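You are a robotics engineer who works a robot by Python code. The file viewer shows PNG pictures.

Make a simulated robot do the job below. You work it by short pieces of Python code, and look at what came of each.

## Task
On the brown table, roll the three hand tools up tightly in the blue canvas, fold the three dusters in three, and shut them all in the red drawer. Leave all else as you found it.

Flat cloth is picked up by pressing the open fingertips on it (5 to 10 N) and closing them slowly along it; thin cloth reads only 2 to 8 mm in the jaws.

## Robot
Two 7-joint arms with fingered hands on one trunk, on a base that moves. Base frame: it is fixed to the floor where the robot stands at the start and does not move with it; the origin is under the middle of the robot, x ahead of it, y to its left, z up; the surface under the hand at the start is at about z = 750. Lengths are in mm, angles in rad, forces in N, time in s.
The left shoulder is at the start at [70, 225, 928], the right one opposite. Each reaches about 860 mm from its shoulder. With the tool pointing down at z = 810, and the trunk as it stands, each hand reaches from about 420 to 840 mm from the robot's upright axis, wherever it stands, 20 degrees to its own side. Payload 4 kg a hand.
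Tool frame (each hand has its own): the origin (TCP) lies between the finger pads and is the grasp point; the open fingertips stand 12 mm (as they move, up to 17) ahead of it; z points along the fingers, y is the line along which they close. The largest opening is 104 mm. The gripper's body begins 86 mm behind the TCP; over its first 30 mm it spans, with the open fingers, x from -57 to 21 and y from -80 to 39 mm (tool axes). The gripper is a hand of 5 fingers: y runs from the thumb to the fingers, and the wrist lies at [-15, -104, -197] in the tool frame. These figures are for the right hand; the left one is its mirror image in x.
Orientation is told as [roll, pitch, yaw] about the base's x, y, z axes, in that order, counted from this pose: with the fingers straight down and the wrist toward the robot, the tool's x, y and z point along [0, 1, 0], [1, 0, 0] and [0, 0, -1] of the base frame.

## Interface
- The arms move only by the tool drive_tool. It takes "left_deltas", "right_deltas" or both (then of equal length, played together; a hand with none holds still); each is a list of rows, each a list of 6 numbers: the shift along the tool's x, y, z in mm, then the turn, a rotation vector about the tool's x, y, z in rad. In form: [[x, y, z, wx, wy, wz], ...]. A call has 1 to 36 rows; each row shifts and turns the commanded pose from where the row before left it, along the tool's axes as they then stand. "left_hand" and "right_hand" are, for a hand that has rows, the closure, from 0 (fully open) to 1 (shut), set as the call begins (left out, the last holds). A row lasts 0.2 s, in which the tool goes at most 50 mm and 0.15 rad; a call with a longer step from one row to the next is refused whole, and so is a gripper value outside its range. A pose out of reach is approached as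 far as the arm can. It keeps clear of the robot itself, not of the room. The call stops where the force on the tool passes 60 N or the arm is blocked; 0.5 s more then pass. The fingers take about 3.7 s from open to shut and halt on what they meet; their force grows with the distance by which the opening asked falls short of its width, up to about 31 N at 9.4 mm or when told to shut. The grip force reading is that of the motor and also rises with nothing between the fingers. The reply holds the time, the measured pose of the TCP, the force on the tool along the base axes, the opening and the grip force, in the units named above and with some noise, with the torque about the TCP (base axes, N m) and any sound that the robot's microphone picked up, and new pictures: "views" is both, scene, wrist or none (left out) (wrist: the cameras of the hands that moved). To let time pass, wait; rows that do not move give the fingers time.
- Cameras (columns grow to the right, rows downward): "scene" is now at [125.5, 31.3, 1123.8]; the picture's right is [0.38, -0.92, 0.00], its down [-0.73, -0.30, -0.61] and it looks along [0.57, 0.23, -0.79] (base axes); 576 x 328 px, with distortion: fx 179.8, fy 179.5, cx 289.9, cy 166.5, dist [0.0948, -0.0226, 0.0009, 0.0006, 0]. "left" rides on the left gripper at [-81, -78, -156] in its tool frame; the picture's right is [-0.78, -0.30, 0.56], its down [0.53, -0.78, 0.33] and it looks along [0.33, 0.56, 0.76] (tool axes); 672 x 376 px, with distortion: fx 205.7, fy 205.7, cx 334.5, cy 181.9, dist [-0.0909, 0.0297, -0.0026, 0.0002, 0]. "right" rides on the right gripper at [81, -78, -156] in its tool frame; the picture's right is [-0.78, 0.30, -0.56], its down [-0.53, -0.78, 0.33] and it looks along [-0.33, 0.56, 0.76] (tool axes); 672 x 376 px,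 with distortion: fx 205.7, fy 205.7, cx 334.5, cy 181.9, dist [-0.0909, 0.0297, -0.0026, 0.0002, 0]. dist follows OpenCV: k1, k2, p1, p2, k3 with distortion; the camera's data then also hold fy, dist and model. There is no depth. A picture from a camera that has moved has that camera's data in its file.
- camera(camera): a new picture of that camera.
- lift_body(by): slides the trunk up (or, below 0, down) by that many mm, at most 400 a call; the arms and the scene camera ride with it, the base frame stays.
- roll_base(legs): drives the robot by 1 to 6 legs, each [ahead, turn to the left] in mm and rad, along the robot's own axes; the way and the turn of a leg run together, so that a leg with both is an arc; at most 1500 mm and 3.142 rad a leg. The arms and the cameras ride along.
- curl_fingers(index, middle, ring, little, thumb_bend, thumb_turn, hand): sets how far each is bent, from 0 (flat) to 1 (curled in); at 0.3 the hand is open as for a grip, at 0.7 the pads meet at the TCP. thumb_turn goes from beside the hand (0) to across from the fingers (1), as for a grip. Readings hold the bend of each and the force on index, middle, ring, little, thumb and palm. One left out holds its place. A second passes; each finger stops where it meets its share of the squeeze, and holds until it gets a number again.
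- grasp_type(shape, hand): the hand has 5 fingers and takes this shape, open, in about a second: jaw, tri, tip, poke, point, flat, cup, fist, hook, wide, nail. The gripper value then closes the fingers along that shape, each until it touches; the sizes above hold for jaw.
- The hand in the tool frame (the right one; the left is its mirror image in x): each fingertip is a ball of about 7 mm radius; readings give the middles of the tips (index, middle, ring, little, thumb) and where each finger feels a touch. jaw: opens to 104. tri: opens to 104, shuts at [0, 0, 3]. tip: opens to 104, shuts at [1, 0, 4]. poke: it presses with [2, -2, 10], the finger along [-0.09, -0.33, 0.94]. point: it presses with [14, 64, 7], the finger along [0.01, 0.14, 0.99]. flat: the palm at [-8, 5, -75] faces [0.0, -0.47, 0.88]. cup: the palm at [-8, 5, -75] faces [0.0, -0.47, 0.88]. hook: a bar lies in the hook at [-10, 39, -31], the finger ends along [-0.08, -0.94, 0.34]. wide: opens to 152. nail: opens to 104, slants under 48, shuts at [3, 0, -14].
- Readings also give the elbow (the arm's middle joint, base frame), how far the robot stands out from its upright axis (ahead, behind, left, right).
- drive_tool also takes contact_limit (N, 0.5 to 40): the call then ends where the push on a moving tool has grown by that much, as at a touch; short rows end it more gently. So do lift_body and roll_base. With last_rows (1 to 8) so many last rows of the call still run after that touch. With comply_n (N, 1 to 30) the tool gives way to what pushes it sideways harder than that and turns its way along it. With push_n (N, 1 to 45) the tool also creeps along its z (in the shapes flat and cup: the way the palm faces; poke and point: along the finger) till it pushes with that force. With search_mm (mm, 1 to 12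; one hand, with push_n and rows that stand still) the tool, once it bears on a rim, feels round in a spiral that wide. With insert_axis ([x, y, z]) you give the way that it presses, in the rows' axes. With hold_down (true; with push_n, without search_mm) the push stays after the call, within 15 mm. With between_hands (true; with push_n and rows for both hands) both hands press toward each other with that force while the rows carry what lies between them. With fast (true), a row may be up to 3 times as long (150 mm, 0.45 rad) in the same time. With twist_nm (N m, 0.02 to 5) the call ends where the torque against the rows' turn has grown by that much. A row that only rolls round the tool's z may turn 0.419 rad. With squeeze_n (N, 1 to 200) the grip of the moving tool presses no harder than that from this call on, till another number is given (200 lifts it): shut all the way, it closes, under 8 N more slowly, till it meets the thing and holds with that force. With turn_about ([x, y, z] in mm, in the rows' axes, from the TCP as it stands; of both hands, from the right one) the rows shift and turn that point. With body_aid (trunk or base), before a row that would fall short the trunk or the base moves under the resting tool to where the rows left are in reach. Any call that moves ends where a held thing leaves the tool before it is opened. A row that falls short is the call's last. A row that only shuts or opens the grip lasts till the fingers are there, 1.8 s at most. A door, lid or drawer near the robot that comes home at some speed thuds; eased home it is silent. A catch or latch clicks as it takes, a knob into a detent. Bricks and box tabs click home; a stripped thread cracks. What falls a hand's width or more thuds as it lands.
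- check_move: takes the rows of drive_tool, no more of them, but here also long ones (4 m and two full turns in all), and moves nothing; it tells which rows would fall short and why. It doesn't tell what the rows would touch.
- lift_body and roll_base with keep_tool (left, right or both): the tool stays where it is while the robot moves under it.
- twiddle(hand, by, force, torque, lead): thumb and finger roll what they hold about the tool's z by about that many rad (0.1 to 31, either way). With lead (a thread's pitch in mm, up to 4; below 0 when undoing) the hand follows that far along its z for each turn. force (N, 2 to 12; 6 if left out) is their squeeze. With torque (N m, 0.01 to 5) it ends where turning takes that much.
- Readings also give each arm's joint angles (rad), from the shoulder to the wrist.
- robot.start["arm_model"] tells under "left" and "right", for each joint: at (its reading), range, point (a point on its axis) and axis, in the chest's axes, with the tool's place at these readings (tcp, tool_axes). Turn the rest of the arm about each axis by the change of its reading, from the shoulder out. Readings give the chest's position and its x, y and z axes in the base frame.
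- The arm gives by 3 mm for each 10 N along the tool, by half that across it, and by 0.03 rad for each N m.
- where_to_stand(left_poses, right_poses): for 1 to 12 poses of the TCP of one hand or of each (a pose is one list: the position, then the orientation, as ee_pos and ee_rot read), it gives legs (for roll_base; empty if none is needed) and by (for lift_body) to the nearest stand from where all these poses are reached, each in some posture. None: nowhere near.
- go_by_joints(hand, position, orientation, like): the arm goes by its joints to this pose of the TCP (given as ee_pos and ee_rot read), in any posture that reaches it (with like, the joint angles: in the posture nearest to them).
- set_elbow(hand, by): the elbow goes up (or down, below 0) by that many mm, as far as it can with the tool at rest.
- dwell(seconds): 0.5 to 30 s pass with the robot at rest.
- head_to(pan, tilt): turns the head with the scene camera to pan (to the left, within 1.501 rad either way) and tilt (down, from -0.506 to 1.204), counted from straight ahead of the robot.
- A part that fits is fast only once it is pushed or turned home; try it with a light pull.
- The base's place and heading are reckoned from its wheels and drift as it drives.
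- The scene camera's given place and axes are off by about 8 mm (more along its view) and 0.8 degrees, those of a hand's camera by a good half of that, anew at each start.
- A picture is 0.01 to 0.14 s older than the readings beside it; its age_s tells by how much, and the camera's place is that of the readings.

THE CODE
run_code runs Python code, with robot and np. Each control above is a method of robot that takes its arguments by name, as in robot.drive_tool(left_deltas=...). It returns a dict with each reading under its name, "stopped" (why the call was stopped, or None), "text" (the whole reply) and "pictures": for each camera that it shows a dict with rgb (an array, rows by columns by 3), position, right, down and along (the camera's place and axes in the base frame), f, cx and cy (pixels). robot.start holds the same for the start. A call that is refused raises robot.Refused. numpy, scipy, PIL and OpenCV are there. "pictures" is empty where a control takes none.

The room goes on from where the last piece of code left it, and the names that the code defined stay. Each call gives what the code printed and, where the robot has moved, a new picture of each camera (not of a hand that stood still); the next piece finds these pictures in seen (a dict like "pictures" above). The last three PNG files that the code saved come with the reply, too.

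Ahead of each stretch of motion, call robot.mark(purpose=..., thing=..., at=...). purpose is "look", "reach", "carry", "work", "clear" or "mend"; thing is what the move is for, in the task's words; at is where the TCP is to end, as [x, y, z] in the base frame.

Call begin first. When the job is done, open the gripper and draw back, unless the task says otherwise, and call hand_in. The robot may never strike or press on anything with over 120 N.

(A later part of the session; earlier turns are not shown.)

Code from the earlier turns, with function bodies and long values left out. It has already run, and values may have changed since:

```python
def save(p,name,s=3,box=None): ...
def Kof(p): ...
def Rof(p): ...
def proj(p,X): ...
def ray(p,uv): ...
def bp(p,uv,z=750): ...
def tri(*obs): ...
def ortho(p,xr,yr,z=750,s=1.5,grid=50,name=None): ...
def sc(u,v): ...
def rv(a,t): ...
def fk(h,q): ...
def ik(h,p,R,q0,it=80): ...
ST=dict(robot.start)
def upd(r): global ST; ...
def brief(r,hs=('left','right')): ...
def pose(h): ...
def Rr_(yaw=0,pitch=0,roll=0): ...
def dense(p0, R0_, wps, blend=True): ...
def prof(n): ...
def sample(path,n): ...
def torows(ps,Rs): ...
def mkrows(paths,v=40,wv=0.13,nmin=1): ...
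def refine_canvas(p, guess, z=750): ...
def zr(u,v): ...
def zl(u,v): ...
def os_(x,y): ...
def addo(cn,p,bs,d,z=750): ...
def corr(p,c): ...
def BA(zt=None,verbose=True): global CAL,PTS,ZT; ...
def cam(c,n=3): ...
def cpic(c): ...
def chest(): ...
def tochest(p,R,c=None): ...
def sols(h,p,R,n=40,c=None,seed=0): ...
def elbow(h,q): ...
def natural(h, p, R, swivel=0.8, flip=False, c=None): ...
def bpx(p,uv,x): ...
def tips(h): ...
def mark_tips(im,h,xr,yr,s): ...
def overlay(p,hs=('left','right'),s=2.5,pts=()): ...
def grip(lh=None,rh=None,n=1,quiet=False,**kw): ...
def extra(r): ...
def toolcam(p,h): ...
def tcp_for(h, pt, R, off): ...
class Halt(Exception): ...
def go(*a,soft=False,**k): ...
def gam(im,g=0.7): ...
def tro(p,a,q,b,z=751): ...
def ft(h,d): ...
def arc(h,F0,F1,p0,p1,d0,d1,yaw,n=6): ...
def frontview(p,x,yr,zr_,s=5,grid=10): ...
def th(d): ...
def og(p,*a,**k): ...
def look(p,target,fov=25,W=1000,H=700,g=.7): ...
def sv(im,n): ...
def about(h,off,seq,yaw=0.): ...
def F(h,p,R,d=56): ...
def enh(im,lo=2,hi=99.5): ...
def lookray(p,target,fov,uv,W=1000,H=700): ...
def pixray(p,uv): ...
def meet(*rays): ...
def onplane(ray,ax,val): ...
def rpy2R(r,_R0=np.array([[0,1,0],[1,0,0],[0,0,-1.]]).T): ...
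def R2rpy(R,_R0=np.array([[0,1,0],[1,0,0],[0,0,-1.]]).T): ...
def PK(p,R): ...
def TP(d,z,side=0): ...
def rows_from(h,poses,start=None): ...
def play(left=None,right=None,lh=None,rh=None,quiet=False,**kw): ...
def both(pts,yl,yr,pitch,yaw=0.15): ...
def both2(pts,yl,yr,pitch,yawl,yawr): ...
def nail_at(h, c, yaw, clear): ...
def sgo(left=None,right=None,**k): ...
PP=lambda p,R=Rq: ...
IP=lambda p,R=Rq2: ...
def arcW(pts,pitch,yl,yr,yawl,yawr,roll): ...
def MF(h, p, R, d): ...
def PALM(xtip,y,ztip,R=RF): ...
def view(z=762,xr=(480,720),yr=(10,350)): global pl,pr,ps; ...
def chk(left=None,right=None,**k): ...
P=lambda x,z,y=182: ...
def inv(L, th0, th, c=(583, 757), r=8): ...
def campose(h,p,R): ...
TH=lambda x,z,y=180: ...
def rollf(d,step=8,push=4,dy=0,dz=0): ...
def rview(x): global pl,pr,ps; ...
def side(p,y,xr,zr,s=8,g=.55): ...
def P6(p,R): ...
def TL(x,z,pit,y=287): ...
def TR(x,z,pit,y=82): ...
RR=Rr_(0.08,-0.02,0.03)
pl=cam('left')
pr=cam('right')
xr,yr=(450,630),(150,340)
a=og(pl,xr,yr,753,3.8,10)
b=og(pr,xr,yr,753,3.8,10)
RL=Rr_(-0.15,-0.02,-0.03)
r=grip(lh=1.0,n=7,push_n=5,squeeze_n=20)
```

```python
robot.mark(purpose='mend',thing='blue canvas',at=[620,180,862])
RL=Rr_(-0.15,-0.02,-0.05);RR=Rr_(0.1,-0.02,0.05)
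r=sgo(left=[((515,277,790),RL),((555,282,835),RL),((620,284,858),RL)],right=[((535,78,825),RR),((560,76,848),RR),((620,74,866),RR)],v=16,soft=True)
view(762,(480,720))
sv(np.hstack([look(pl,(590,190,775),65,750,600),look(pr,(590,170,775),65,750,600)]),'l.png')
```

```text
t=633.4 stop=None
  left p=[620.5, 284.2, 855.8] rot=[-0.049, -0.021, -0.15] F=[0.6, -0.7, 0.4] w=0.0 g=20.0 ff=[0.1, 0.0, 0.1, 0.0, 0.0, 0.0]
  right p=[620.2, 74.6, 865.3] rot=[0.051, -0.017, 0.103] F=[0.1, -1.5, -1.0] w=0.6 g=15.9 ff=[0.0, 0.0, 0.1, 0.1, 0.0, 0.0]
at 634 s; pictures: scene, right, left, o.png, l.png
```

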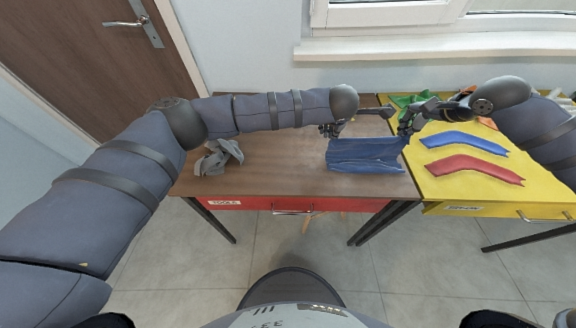

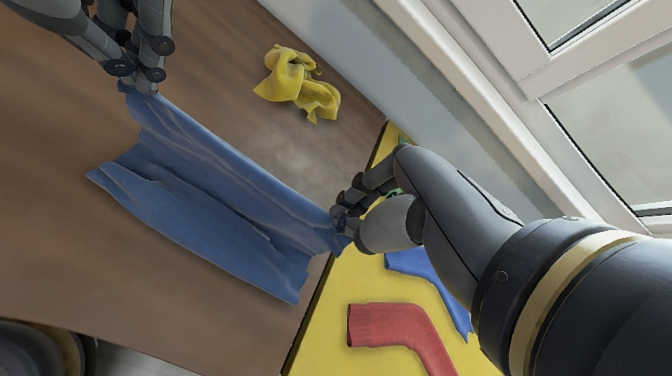

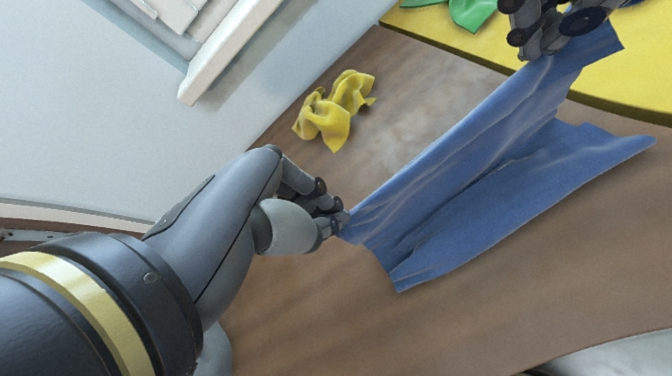

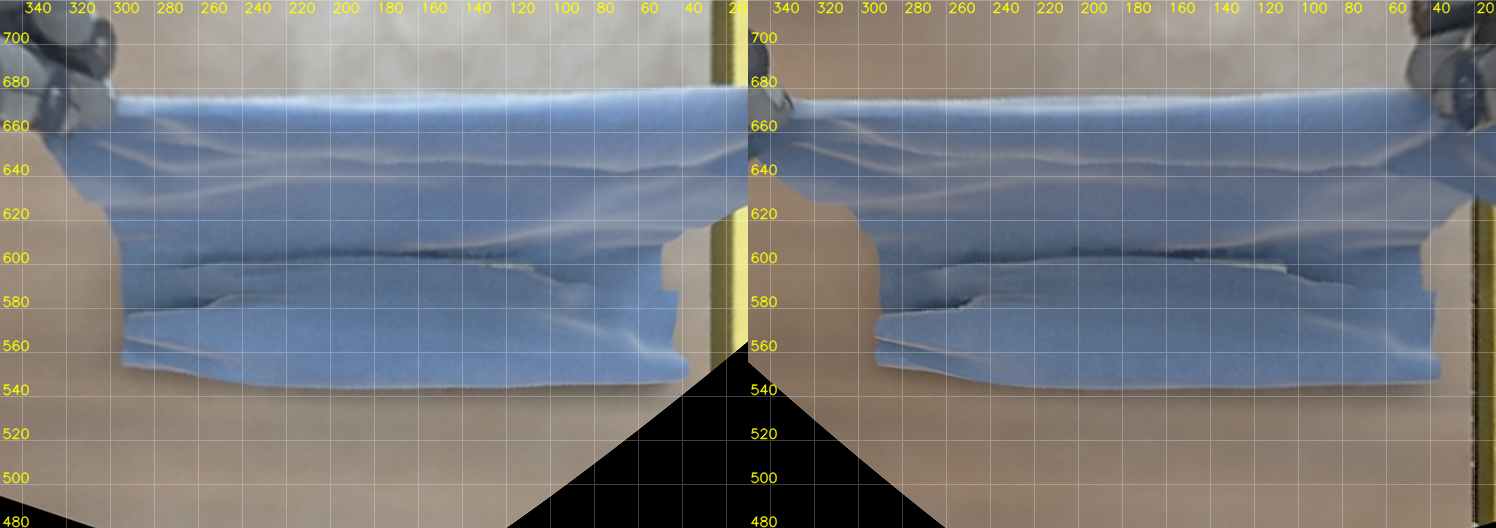

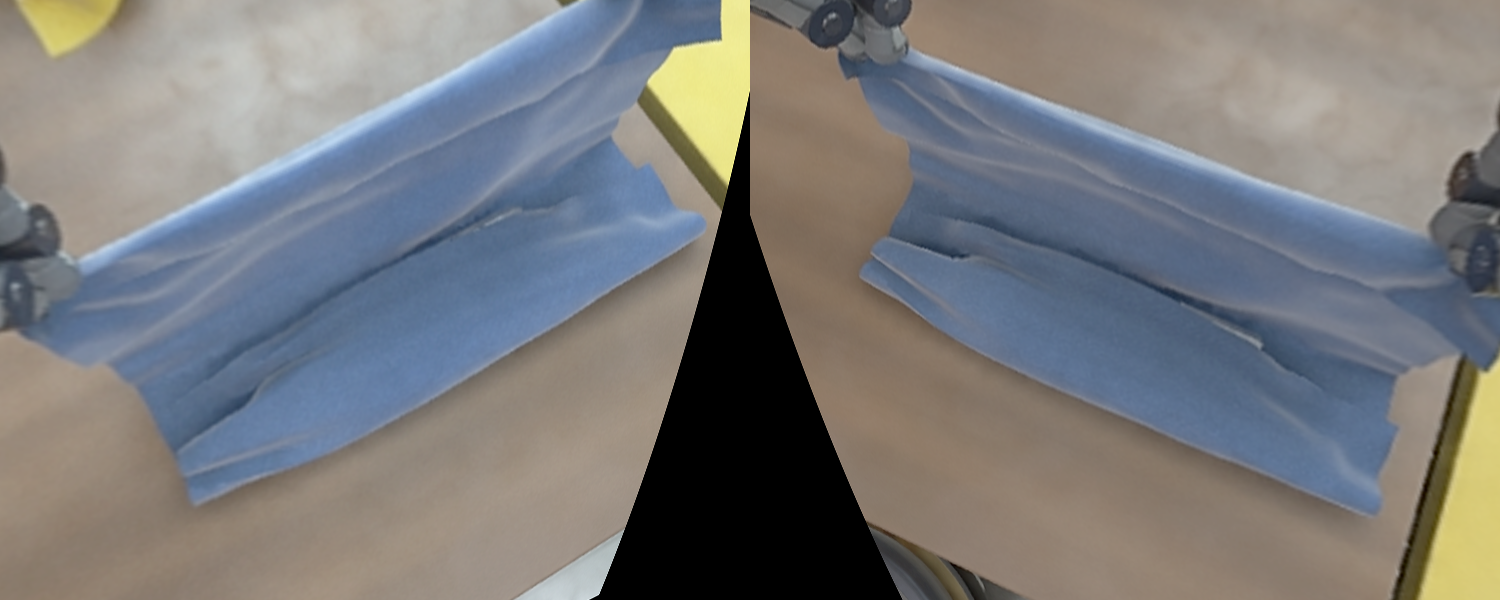

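```python
r=sgo(left=[((635,284,898),RL)],right=[((635,74,905),RR)],v=9,soft=True)
view(760,(480,720))
sv(np.hstack([look(pl,(570,190,765),55,750,600),look(pr,(570,170,765),55,750,600)]),'l.png')
```

```text
t=635.2 stop=None
  left p=[634.6, 283.6, 897.9] rot=[-0.049, -0.021, -0.148] F=[1.1, -1.9, -0.4] w=0.0 g=19.8 ff=[0.0, 0.1, 0.1, 0.1, 0.0, 0.0]
  right p=[635.2, 74.4, 905.9] rot=[0.051, -0.019, 0.103] F=[-0.9, 0.0, -0.1] w=0.6 g=16.3 ff=[0.0, 0.0, 0.0, 0.1, 0.0, 0.1]
at 636 s; pictures: scene, right, left, o.png, l.png
```

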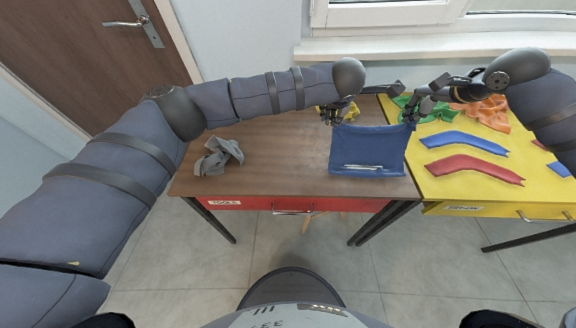

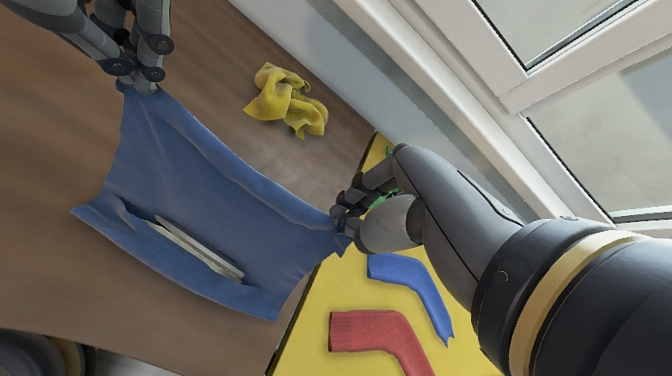

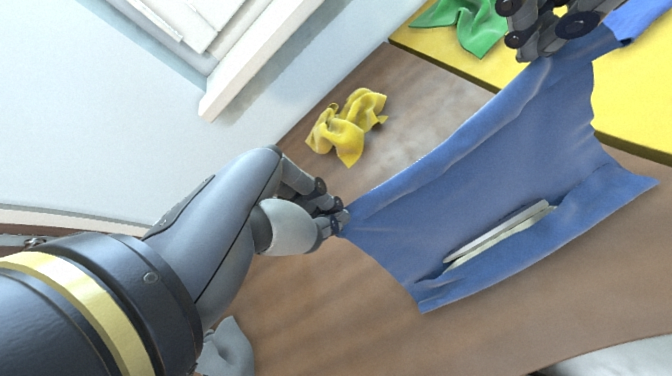

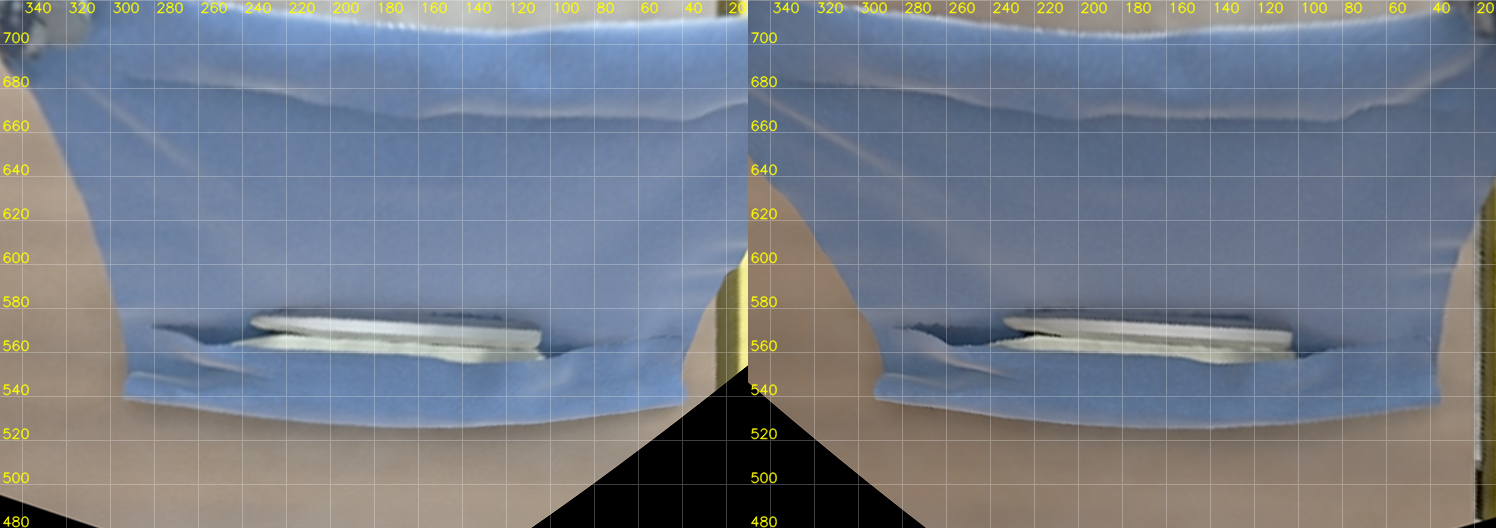

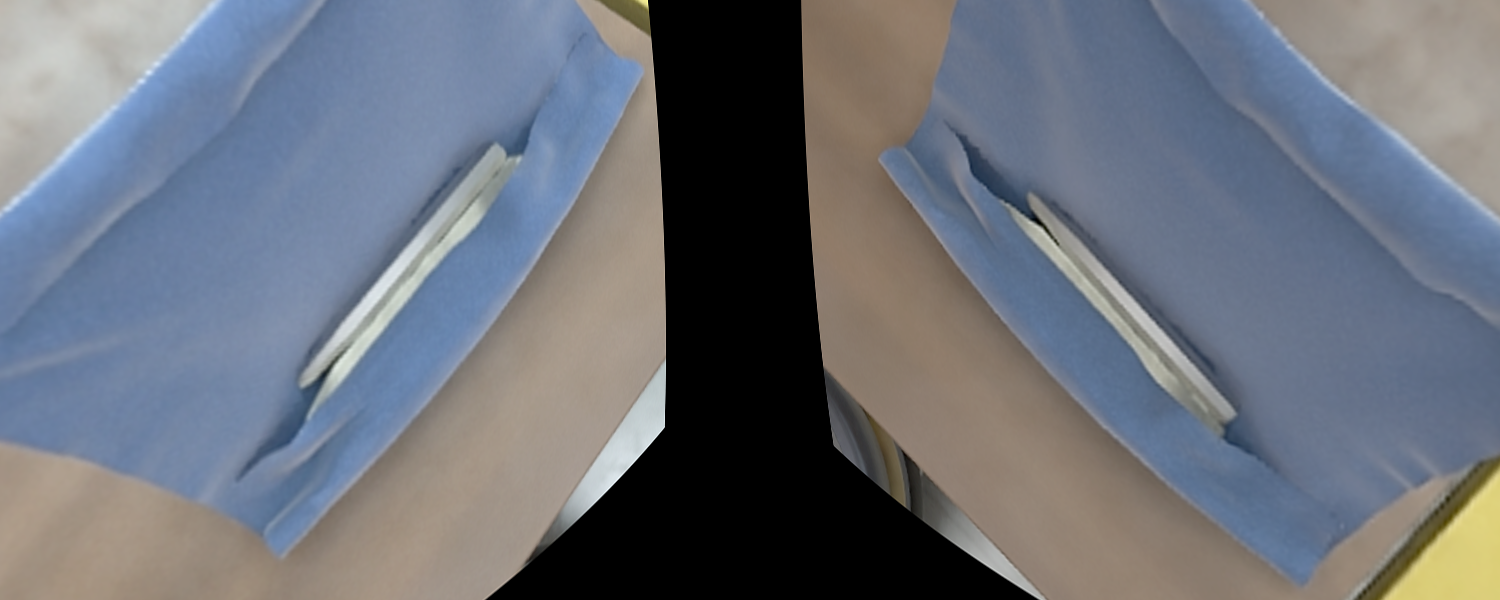

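```python
robot.mark(purpose='mend',thing='blue canvas',at=[728,180,770])
r=sgo(left=[((635,284,906),RL)],right=[((635,74,913),RR)],v=8,soft=True)
r=sgo(left=[((680,284,865),RL),((712,284,815),RL),((722,284,780),RL)],right=[((685,74,868),RR),((718,74,815),RR),((730,74,767),RR)],v=20,soft=True)
r=grip(rh=0.7,n=2,squeeze_n=200)
r=sgo(right=[((732,74,790),RR),((690,110,815),RR),((610,165,815),Rr_(0,0,0))],v=25,soft=True)
view(756,(480,760))
sv(np.hstack([look(pl,(570,190,765),55,750,600),look(pr,(570,170,765),60,750,600)]),'l.png')
```

```text
t=636.4 stop=None
  left p=[634.9, 283.9, 906.0] rot=[-0.049, -0.021, -0.148] F=[0.6, -0.3, -1.1] w=0.0 g=19.6 ff=[0.0, 0.1, 0.0, 0.0, 0.1, 0.0]
  right p=[634.4, 73.8, 913.0] rot=[0.051, -0.019, 0.094] F=[-1.2, -0.2, -0.2] w=0.6 g=16.0 ff=[0.0, 0.0, 0.0, 0.0, 0.0, 0.0]
t=639.3 stop=None
  left p=[721.8, 284.5, 779.9] rot=[-0.049, -0.021, -0.15] F=[1.0, 0.3, -1.1] w=0.0 g=19.6 ff=[0.1, 0.1, 0.0, 0.1, 0.0, 0.0]
  right p=[730.3, 74.0, 766.5] rot=[0.045, -0.021, 0.103] F=[-1.1, -0.5, -2.3] w=0.6 g=15.7 ff=[0.0, 0.0, 0.0, 0.0, 0.1, 0.0]
t=640.9 stop=None
  right p=[730.6, 73.9, 767.1] rot=[0.045, -0.023, 0.103] F=[-0.6, -0.6, -2.3] w=31.6 g=0.1 ff=[0.0, 0.0, 0.0, 0.1, 0.0, 0.0]
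   >> left_mean force: [0.95, 0.17, -0.97]
   >> right_mean force: [-0.85, -0.61, -2.26]
t=643.4 stop=None
  right p=[609.9, 165.1, 815.1] rot=[0.0, 0.002, 0.0] F=[-1.8, -0.6, 0.1] w=31.6 g=0.0 ff=[0.0, 0.1, 0.0, 0.0, 0.0, 0.0]
at 643 s; pictures: scene, right, left, o.png, l.png
```

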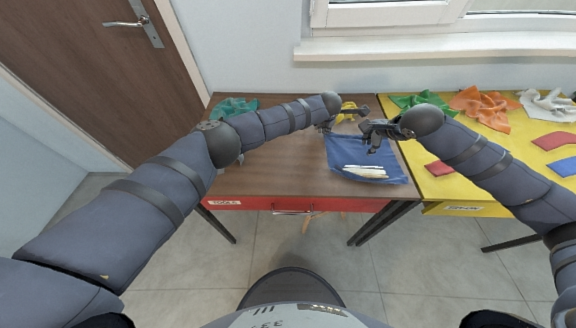

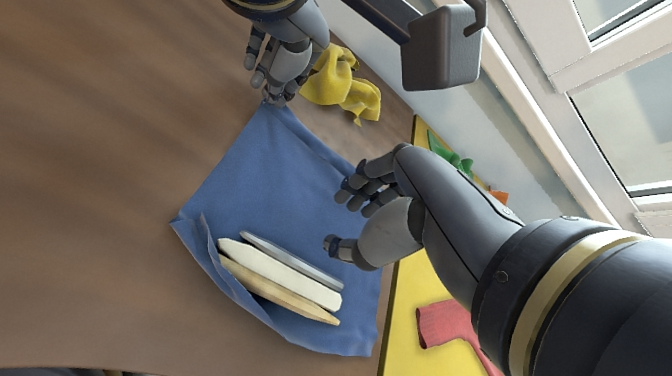

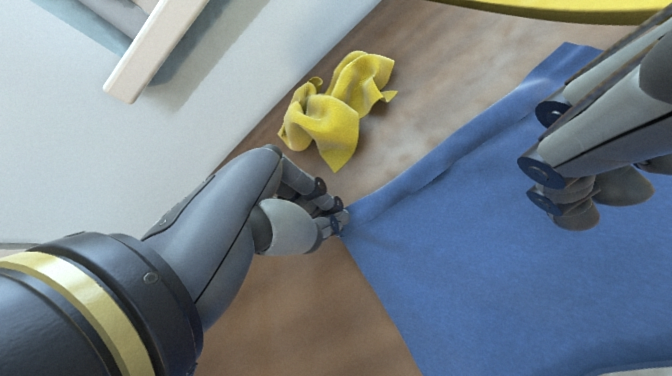

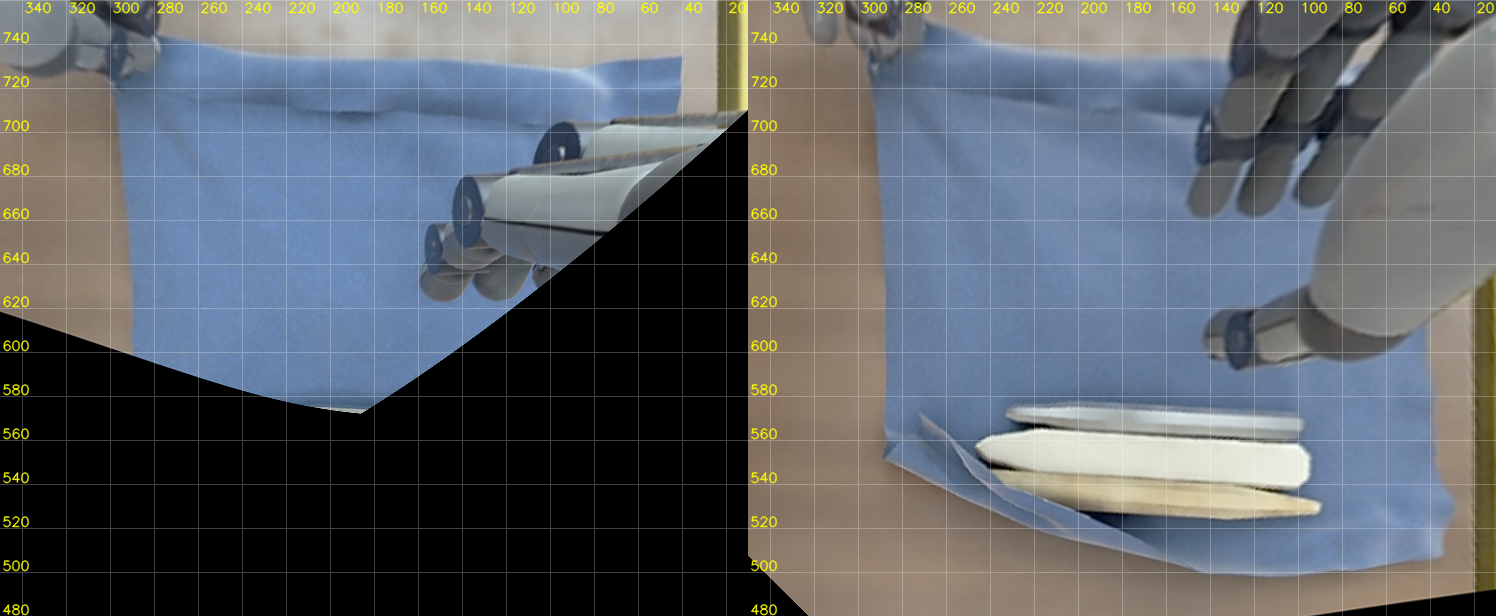

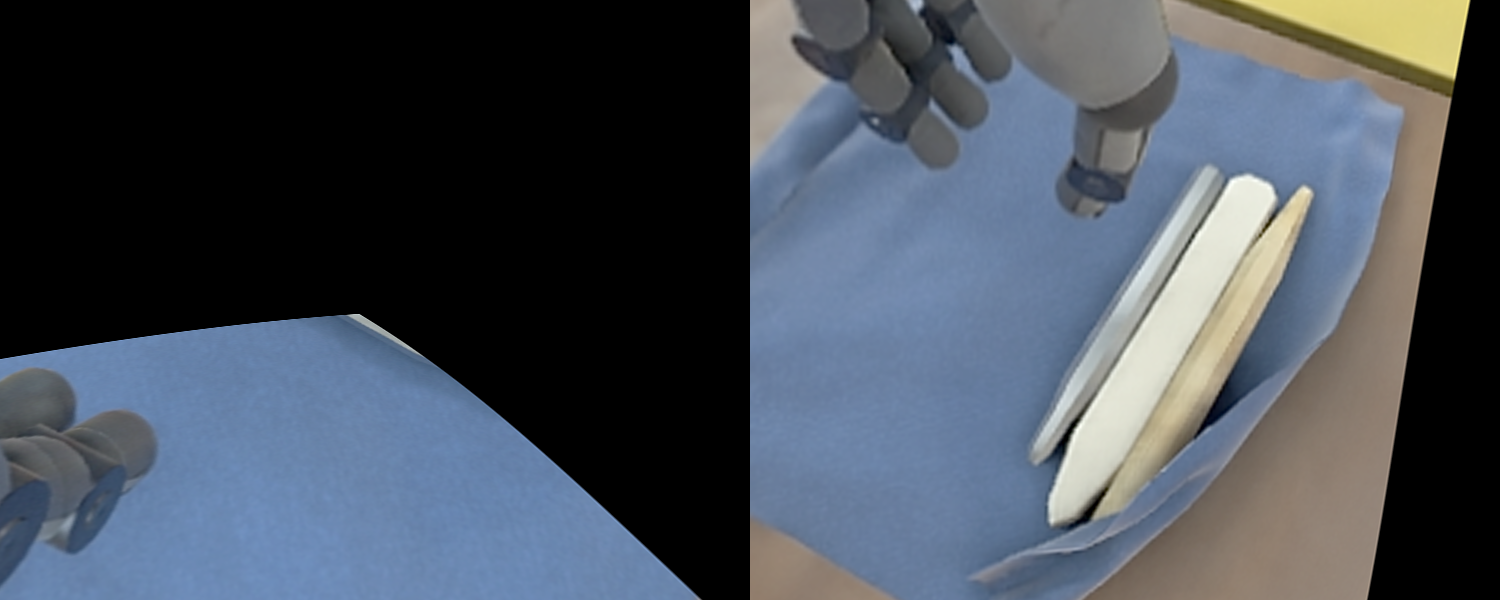

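```python
robot.mark(purpose='mend',thing='steel punch',at=[555,176,775])
RQ=Rr_(-0.035,0.2,0.05)
offm=np.array([-11,59,4.])
Q=lambda x,z,y=163:(tcp_for('right',(x,y,z),RQ,offm),RQ)
print(chk(right=[Q(570,800),Q(560,770),Q(580,767),Q(615,760),Q(600,800),Q(505,790),Q(505,759),Q(560,773)]))
r=sgo(right=[Q(590,810),Q(559,785)],v=10,nmin=13,rh=0.0)
print(tips('right').round(1))
pr=cam('right',5)
xr,yr=(480,640),(30,300)
sv(mark_tips(og(pr,xr,yr,759,5,10),'right',xr,yr,5),'a.png')
sv(look(pr,(550,180,760),60),'l.png')
```

```text
every row is in reach
t=646.8 stop=None
  right p=[502.7, 175.9, 801.2] rot=[0.051, 0.197, -0.035] F=[-0.1, -1.6, -0.4] w=97.7 g=0.0 ff=[0.0, 0.1, 0.0, 0.0, 0.0, 0.0]
[[558.7 179.5 787. ]
 [559.5 163.8 785.7]
 [560.4 147.4 787.8]
 [560.1 128.3 806.3]
 [442.9 178.1 812.2]]
at 649 s; pictures: scene, right, a.png, l.png
```

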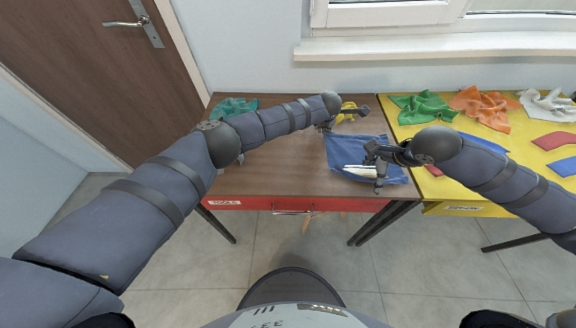

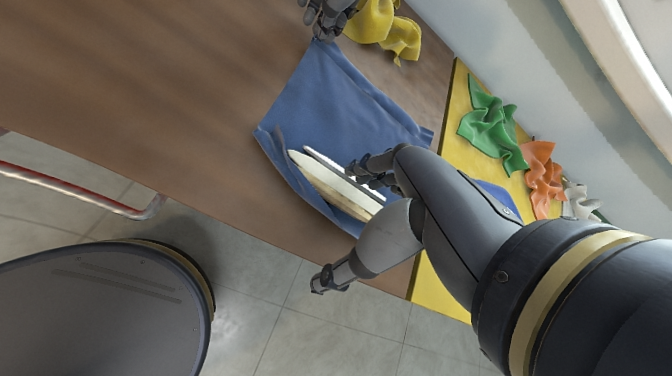

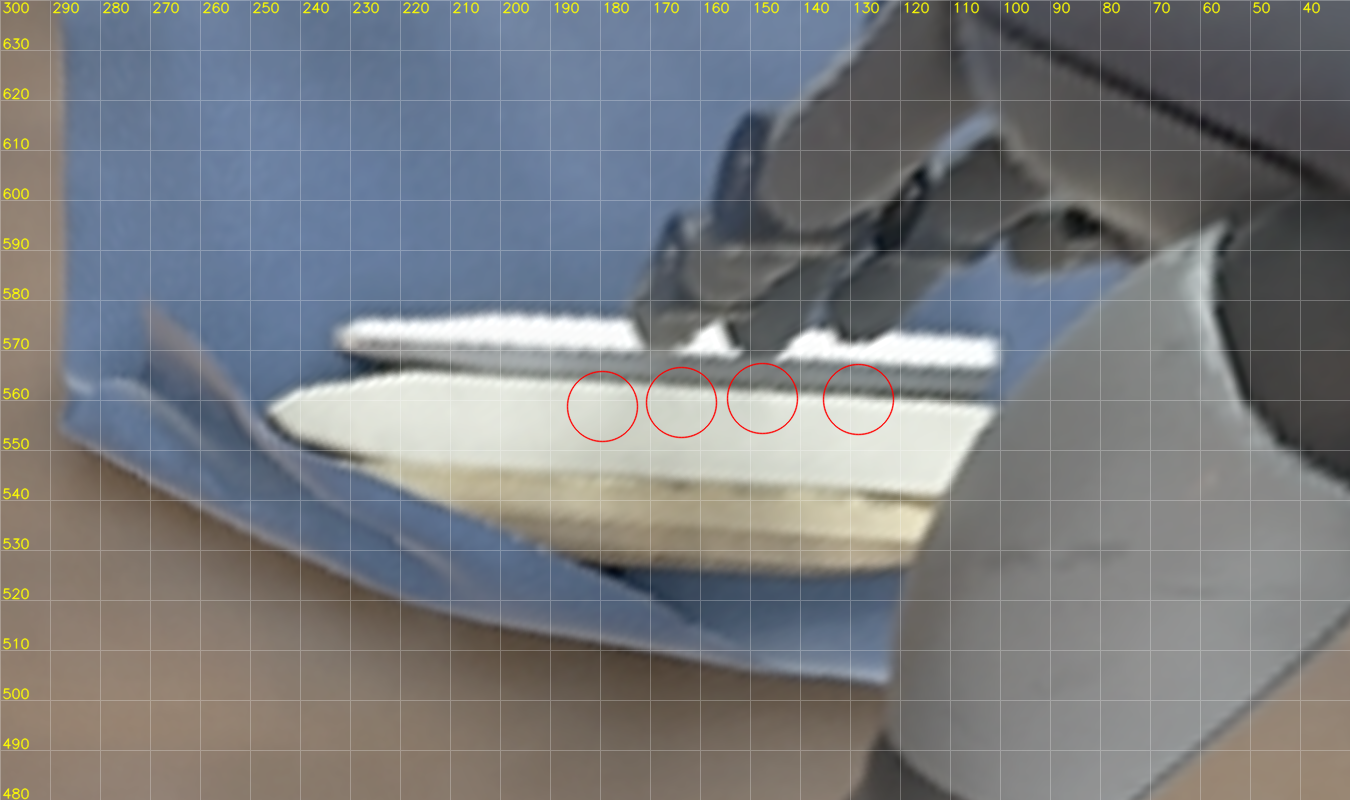

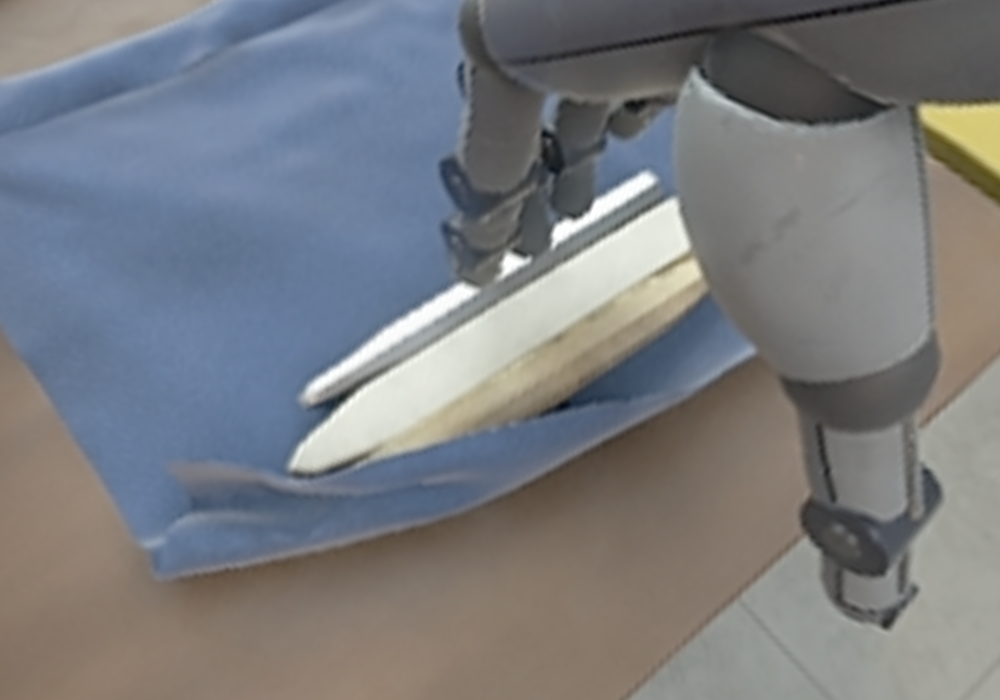

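```python
offm=np.array(ST['right_fingertips'][1])
r=sgo(right=[Q(557,770),Q(560,768),Q(571,767.5),Q(580,763),Q(590,760),Q(604,760)],v=7,soft=True)
print(tips('right').round(1)[:3])
r=sgo(right=[Q(600,775),Q(570,800),Q(520,800,190)],v=25,soft=True)
pr=cam('right',5);pl=cam('left')
xr,yr=(480,660),(30,300)
sv(mark_tips(og(pr,xr,yr,759,4.5,10),'right',xr,yr,4.5),'a.png')
sv(og(cam('scene'),(440,780),(0,350),757,2.5,20),'o.png')
```

```text
t=653.8 stop=None
  right p=[548.2, 175.0, 779.6] rot=[0.052, 0.187, -0.035] F=[-1.9, -1.7, 7.2] w=98.0 g=0.2 ff=[6.0, 1.5, 0.1, 0.0, 0.1, 0.0]
   >> right_touch: [[7.0, 65.7, 5.3], [-9.0, 63.6, 9.3], -, -, -]
[[606.7 178.4 766.1]
 [605.1 162.9 764.7]
 [606.  146.5 766.8]]
t=656.1 stop=None
  right p=[462.3, 202.0, 813.3] rot=[0.051, 0.216, -0.037] F=[-0.2, 0.2, 0.4] w=95.2 g=0.0 ff=[0.1, 0.0, 0.0, 0.0, 0.1, 0.1]
at 661 s; pictures: scene, right, a.png, o.png
```

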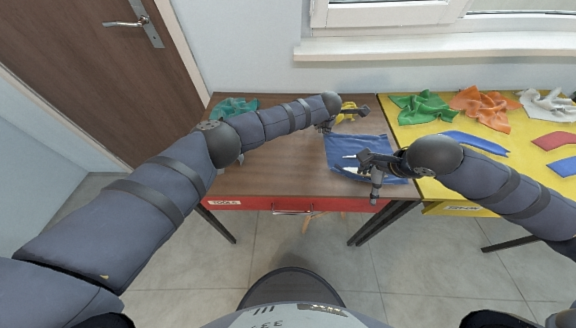

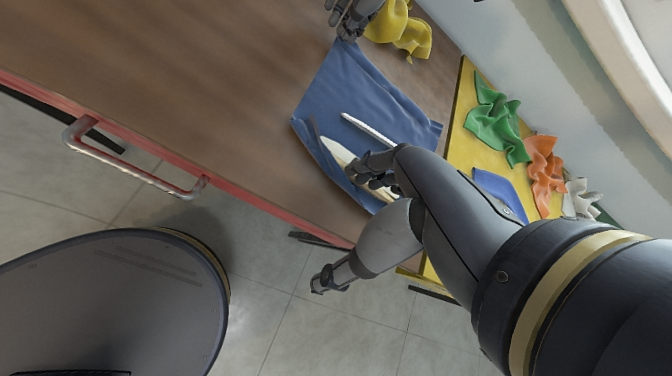

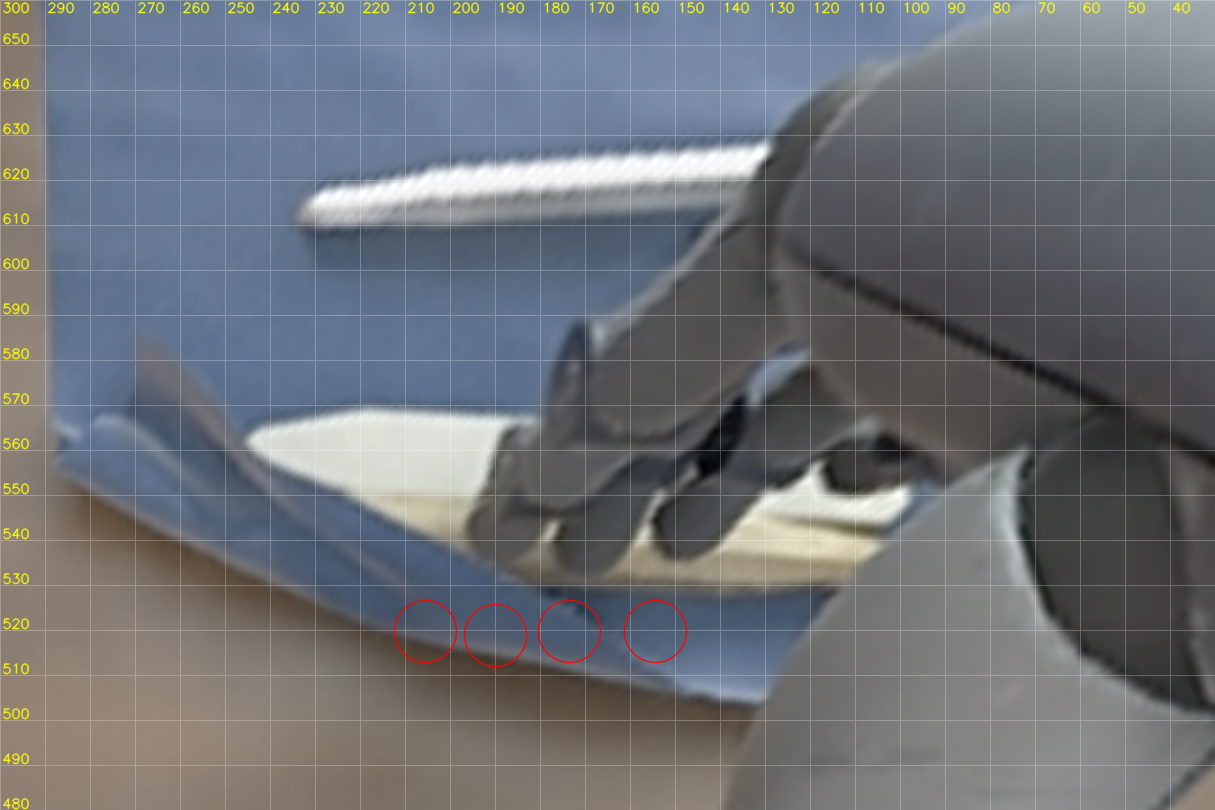

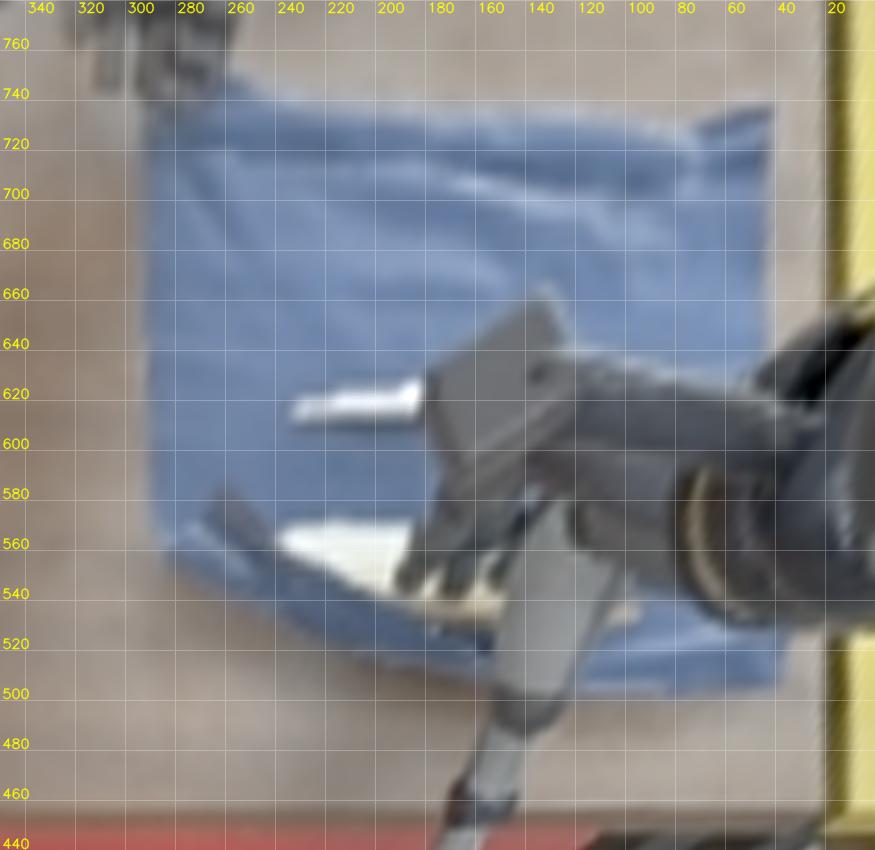

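```python
robot.mark(purpose='work',thing='blue canvas',at=[520,185,772])
RQ=Rr_(-0.06,0.04,0.05)
offm=np.array(ST['right_fingertips'][1]);print(offm)
r=sgo(right=[Q(500,785,182),Q(501,761,180)],v=14,soft=True)
r=sgo(right=[Q(519,760.5,178),Q(525,767,177),Q(535,771.8,176),Q(546,771,175),Q(556,768.3,174),Q(562,766.8,173)],v=7,soft=True)
print(tips('right').round(1)[:3])
pr=cam('right',5)
xr,yr=(480,660),(30,300)
sv(mark_tips(og(pr,xr,yr,762,4.5,10),'right',xr,yr,4.5),'a.png')
sv(og(cam('scene'),(440,780),(0,350),760,2.5,20),'o.png')
```

```text
[-10.3  59.1   3.5]
t=663.7 stop=None
  right p=[442.7, 193.7, 766.7] rot=[0.049, 0.038, -0.058] F=[-0.3, -1.7, -1.8] w=95.2 g=0.1 ff=[0.1, 0.0, 0.0, 0.1, 0.1, 0.0]
t=667.0 stop=None
  right p=[504.3, 186.4, 774.5] rot=[0.049, 0.035, -0.059] F=[-3.2, -0.6, 0.7] w=94.5 g=0.1 ff=[0.0, 0.1, 0.0, 0.0, 0.0, 0.0]
[[563.3 188.4 770.9]
 [562.2 173.1 768.9]
 [562.6 156.5 770.8]]
at 671 s; pictures: scene, right, a.png, o.png
```

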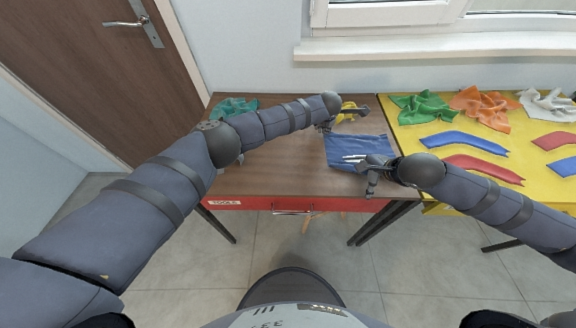

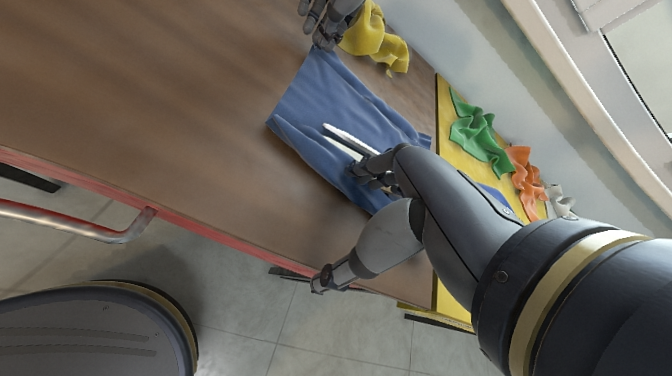

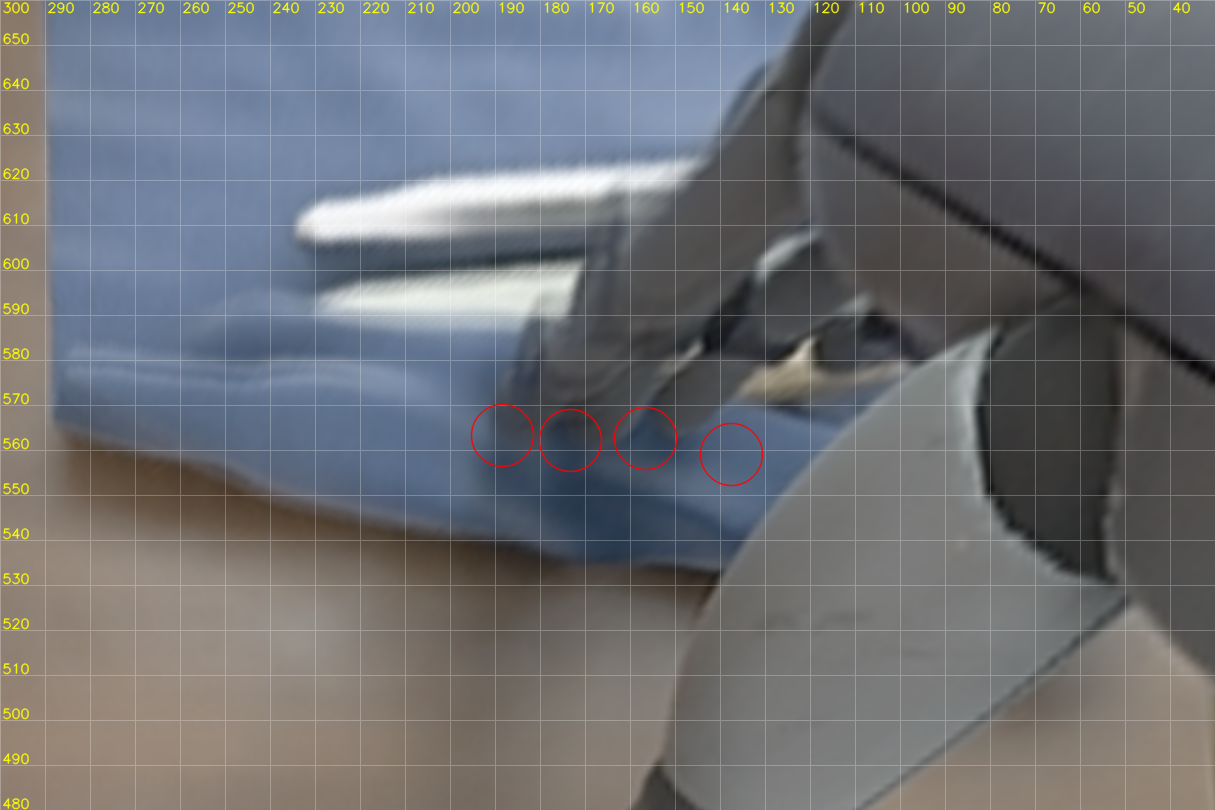

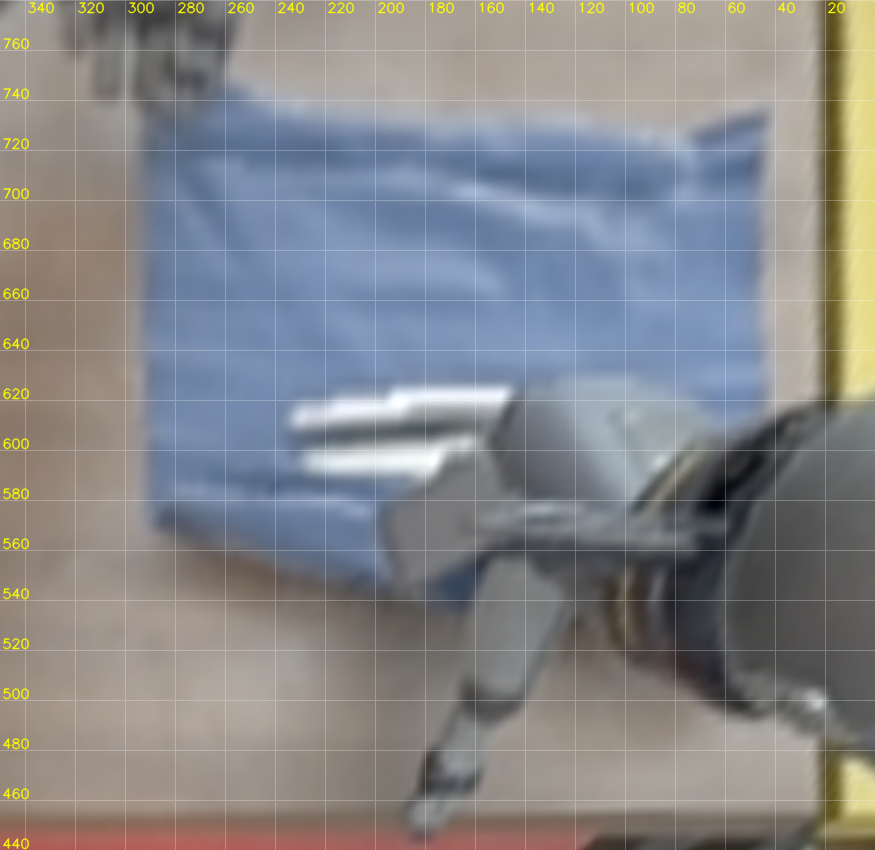

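```python
robot.mark(purpose='reach',thing='blue canvas',at=[560,120,815])
r=sgo(right=[Q(560,785,172),Q(600,810,130),Q(650,810,105)],v=25,soft=True)
pr=cam('right',5)
xr,yr=(490,660),(20,310)
sv(mark_tips(og(pr,xr,yr,758,4.5,10),'right',xr,yr,4.5),'a.png')
sv(og(cam('scene'),(440,780),(0,350),760,2.5,20),'o.png')
```

```text
t=673.9 stop=None
  right p=[592.3, 118.4, 814.3] rot=[0.049, 0.049, -0.058] F=[-2.7, -0.1, -1.6] w=97.3 g=0.1 ff=[0.0, 0.0, 0.0, 0.1, 0.0, 0.0]
at 678 s; pictures: scene, right, a.png, o.png
```

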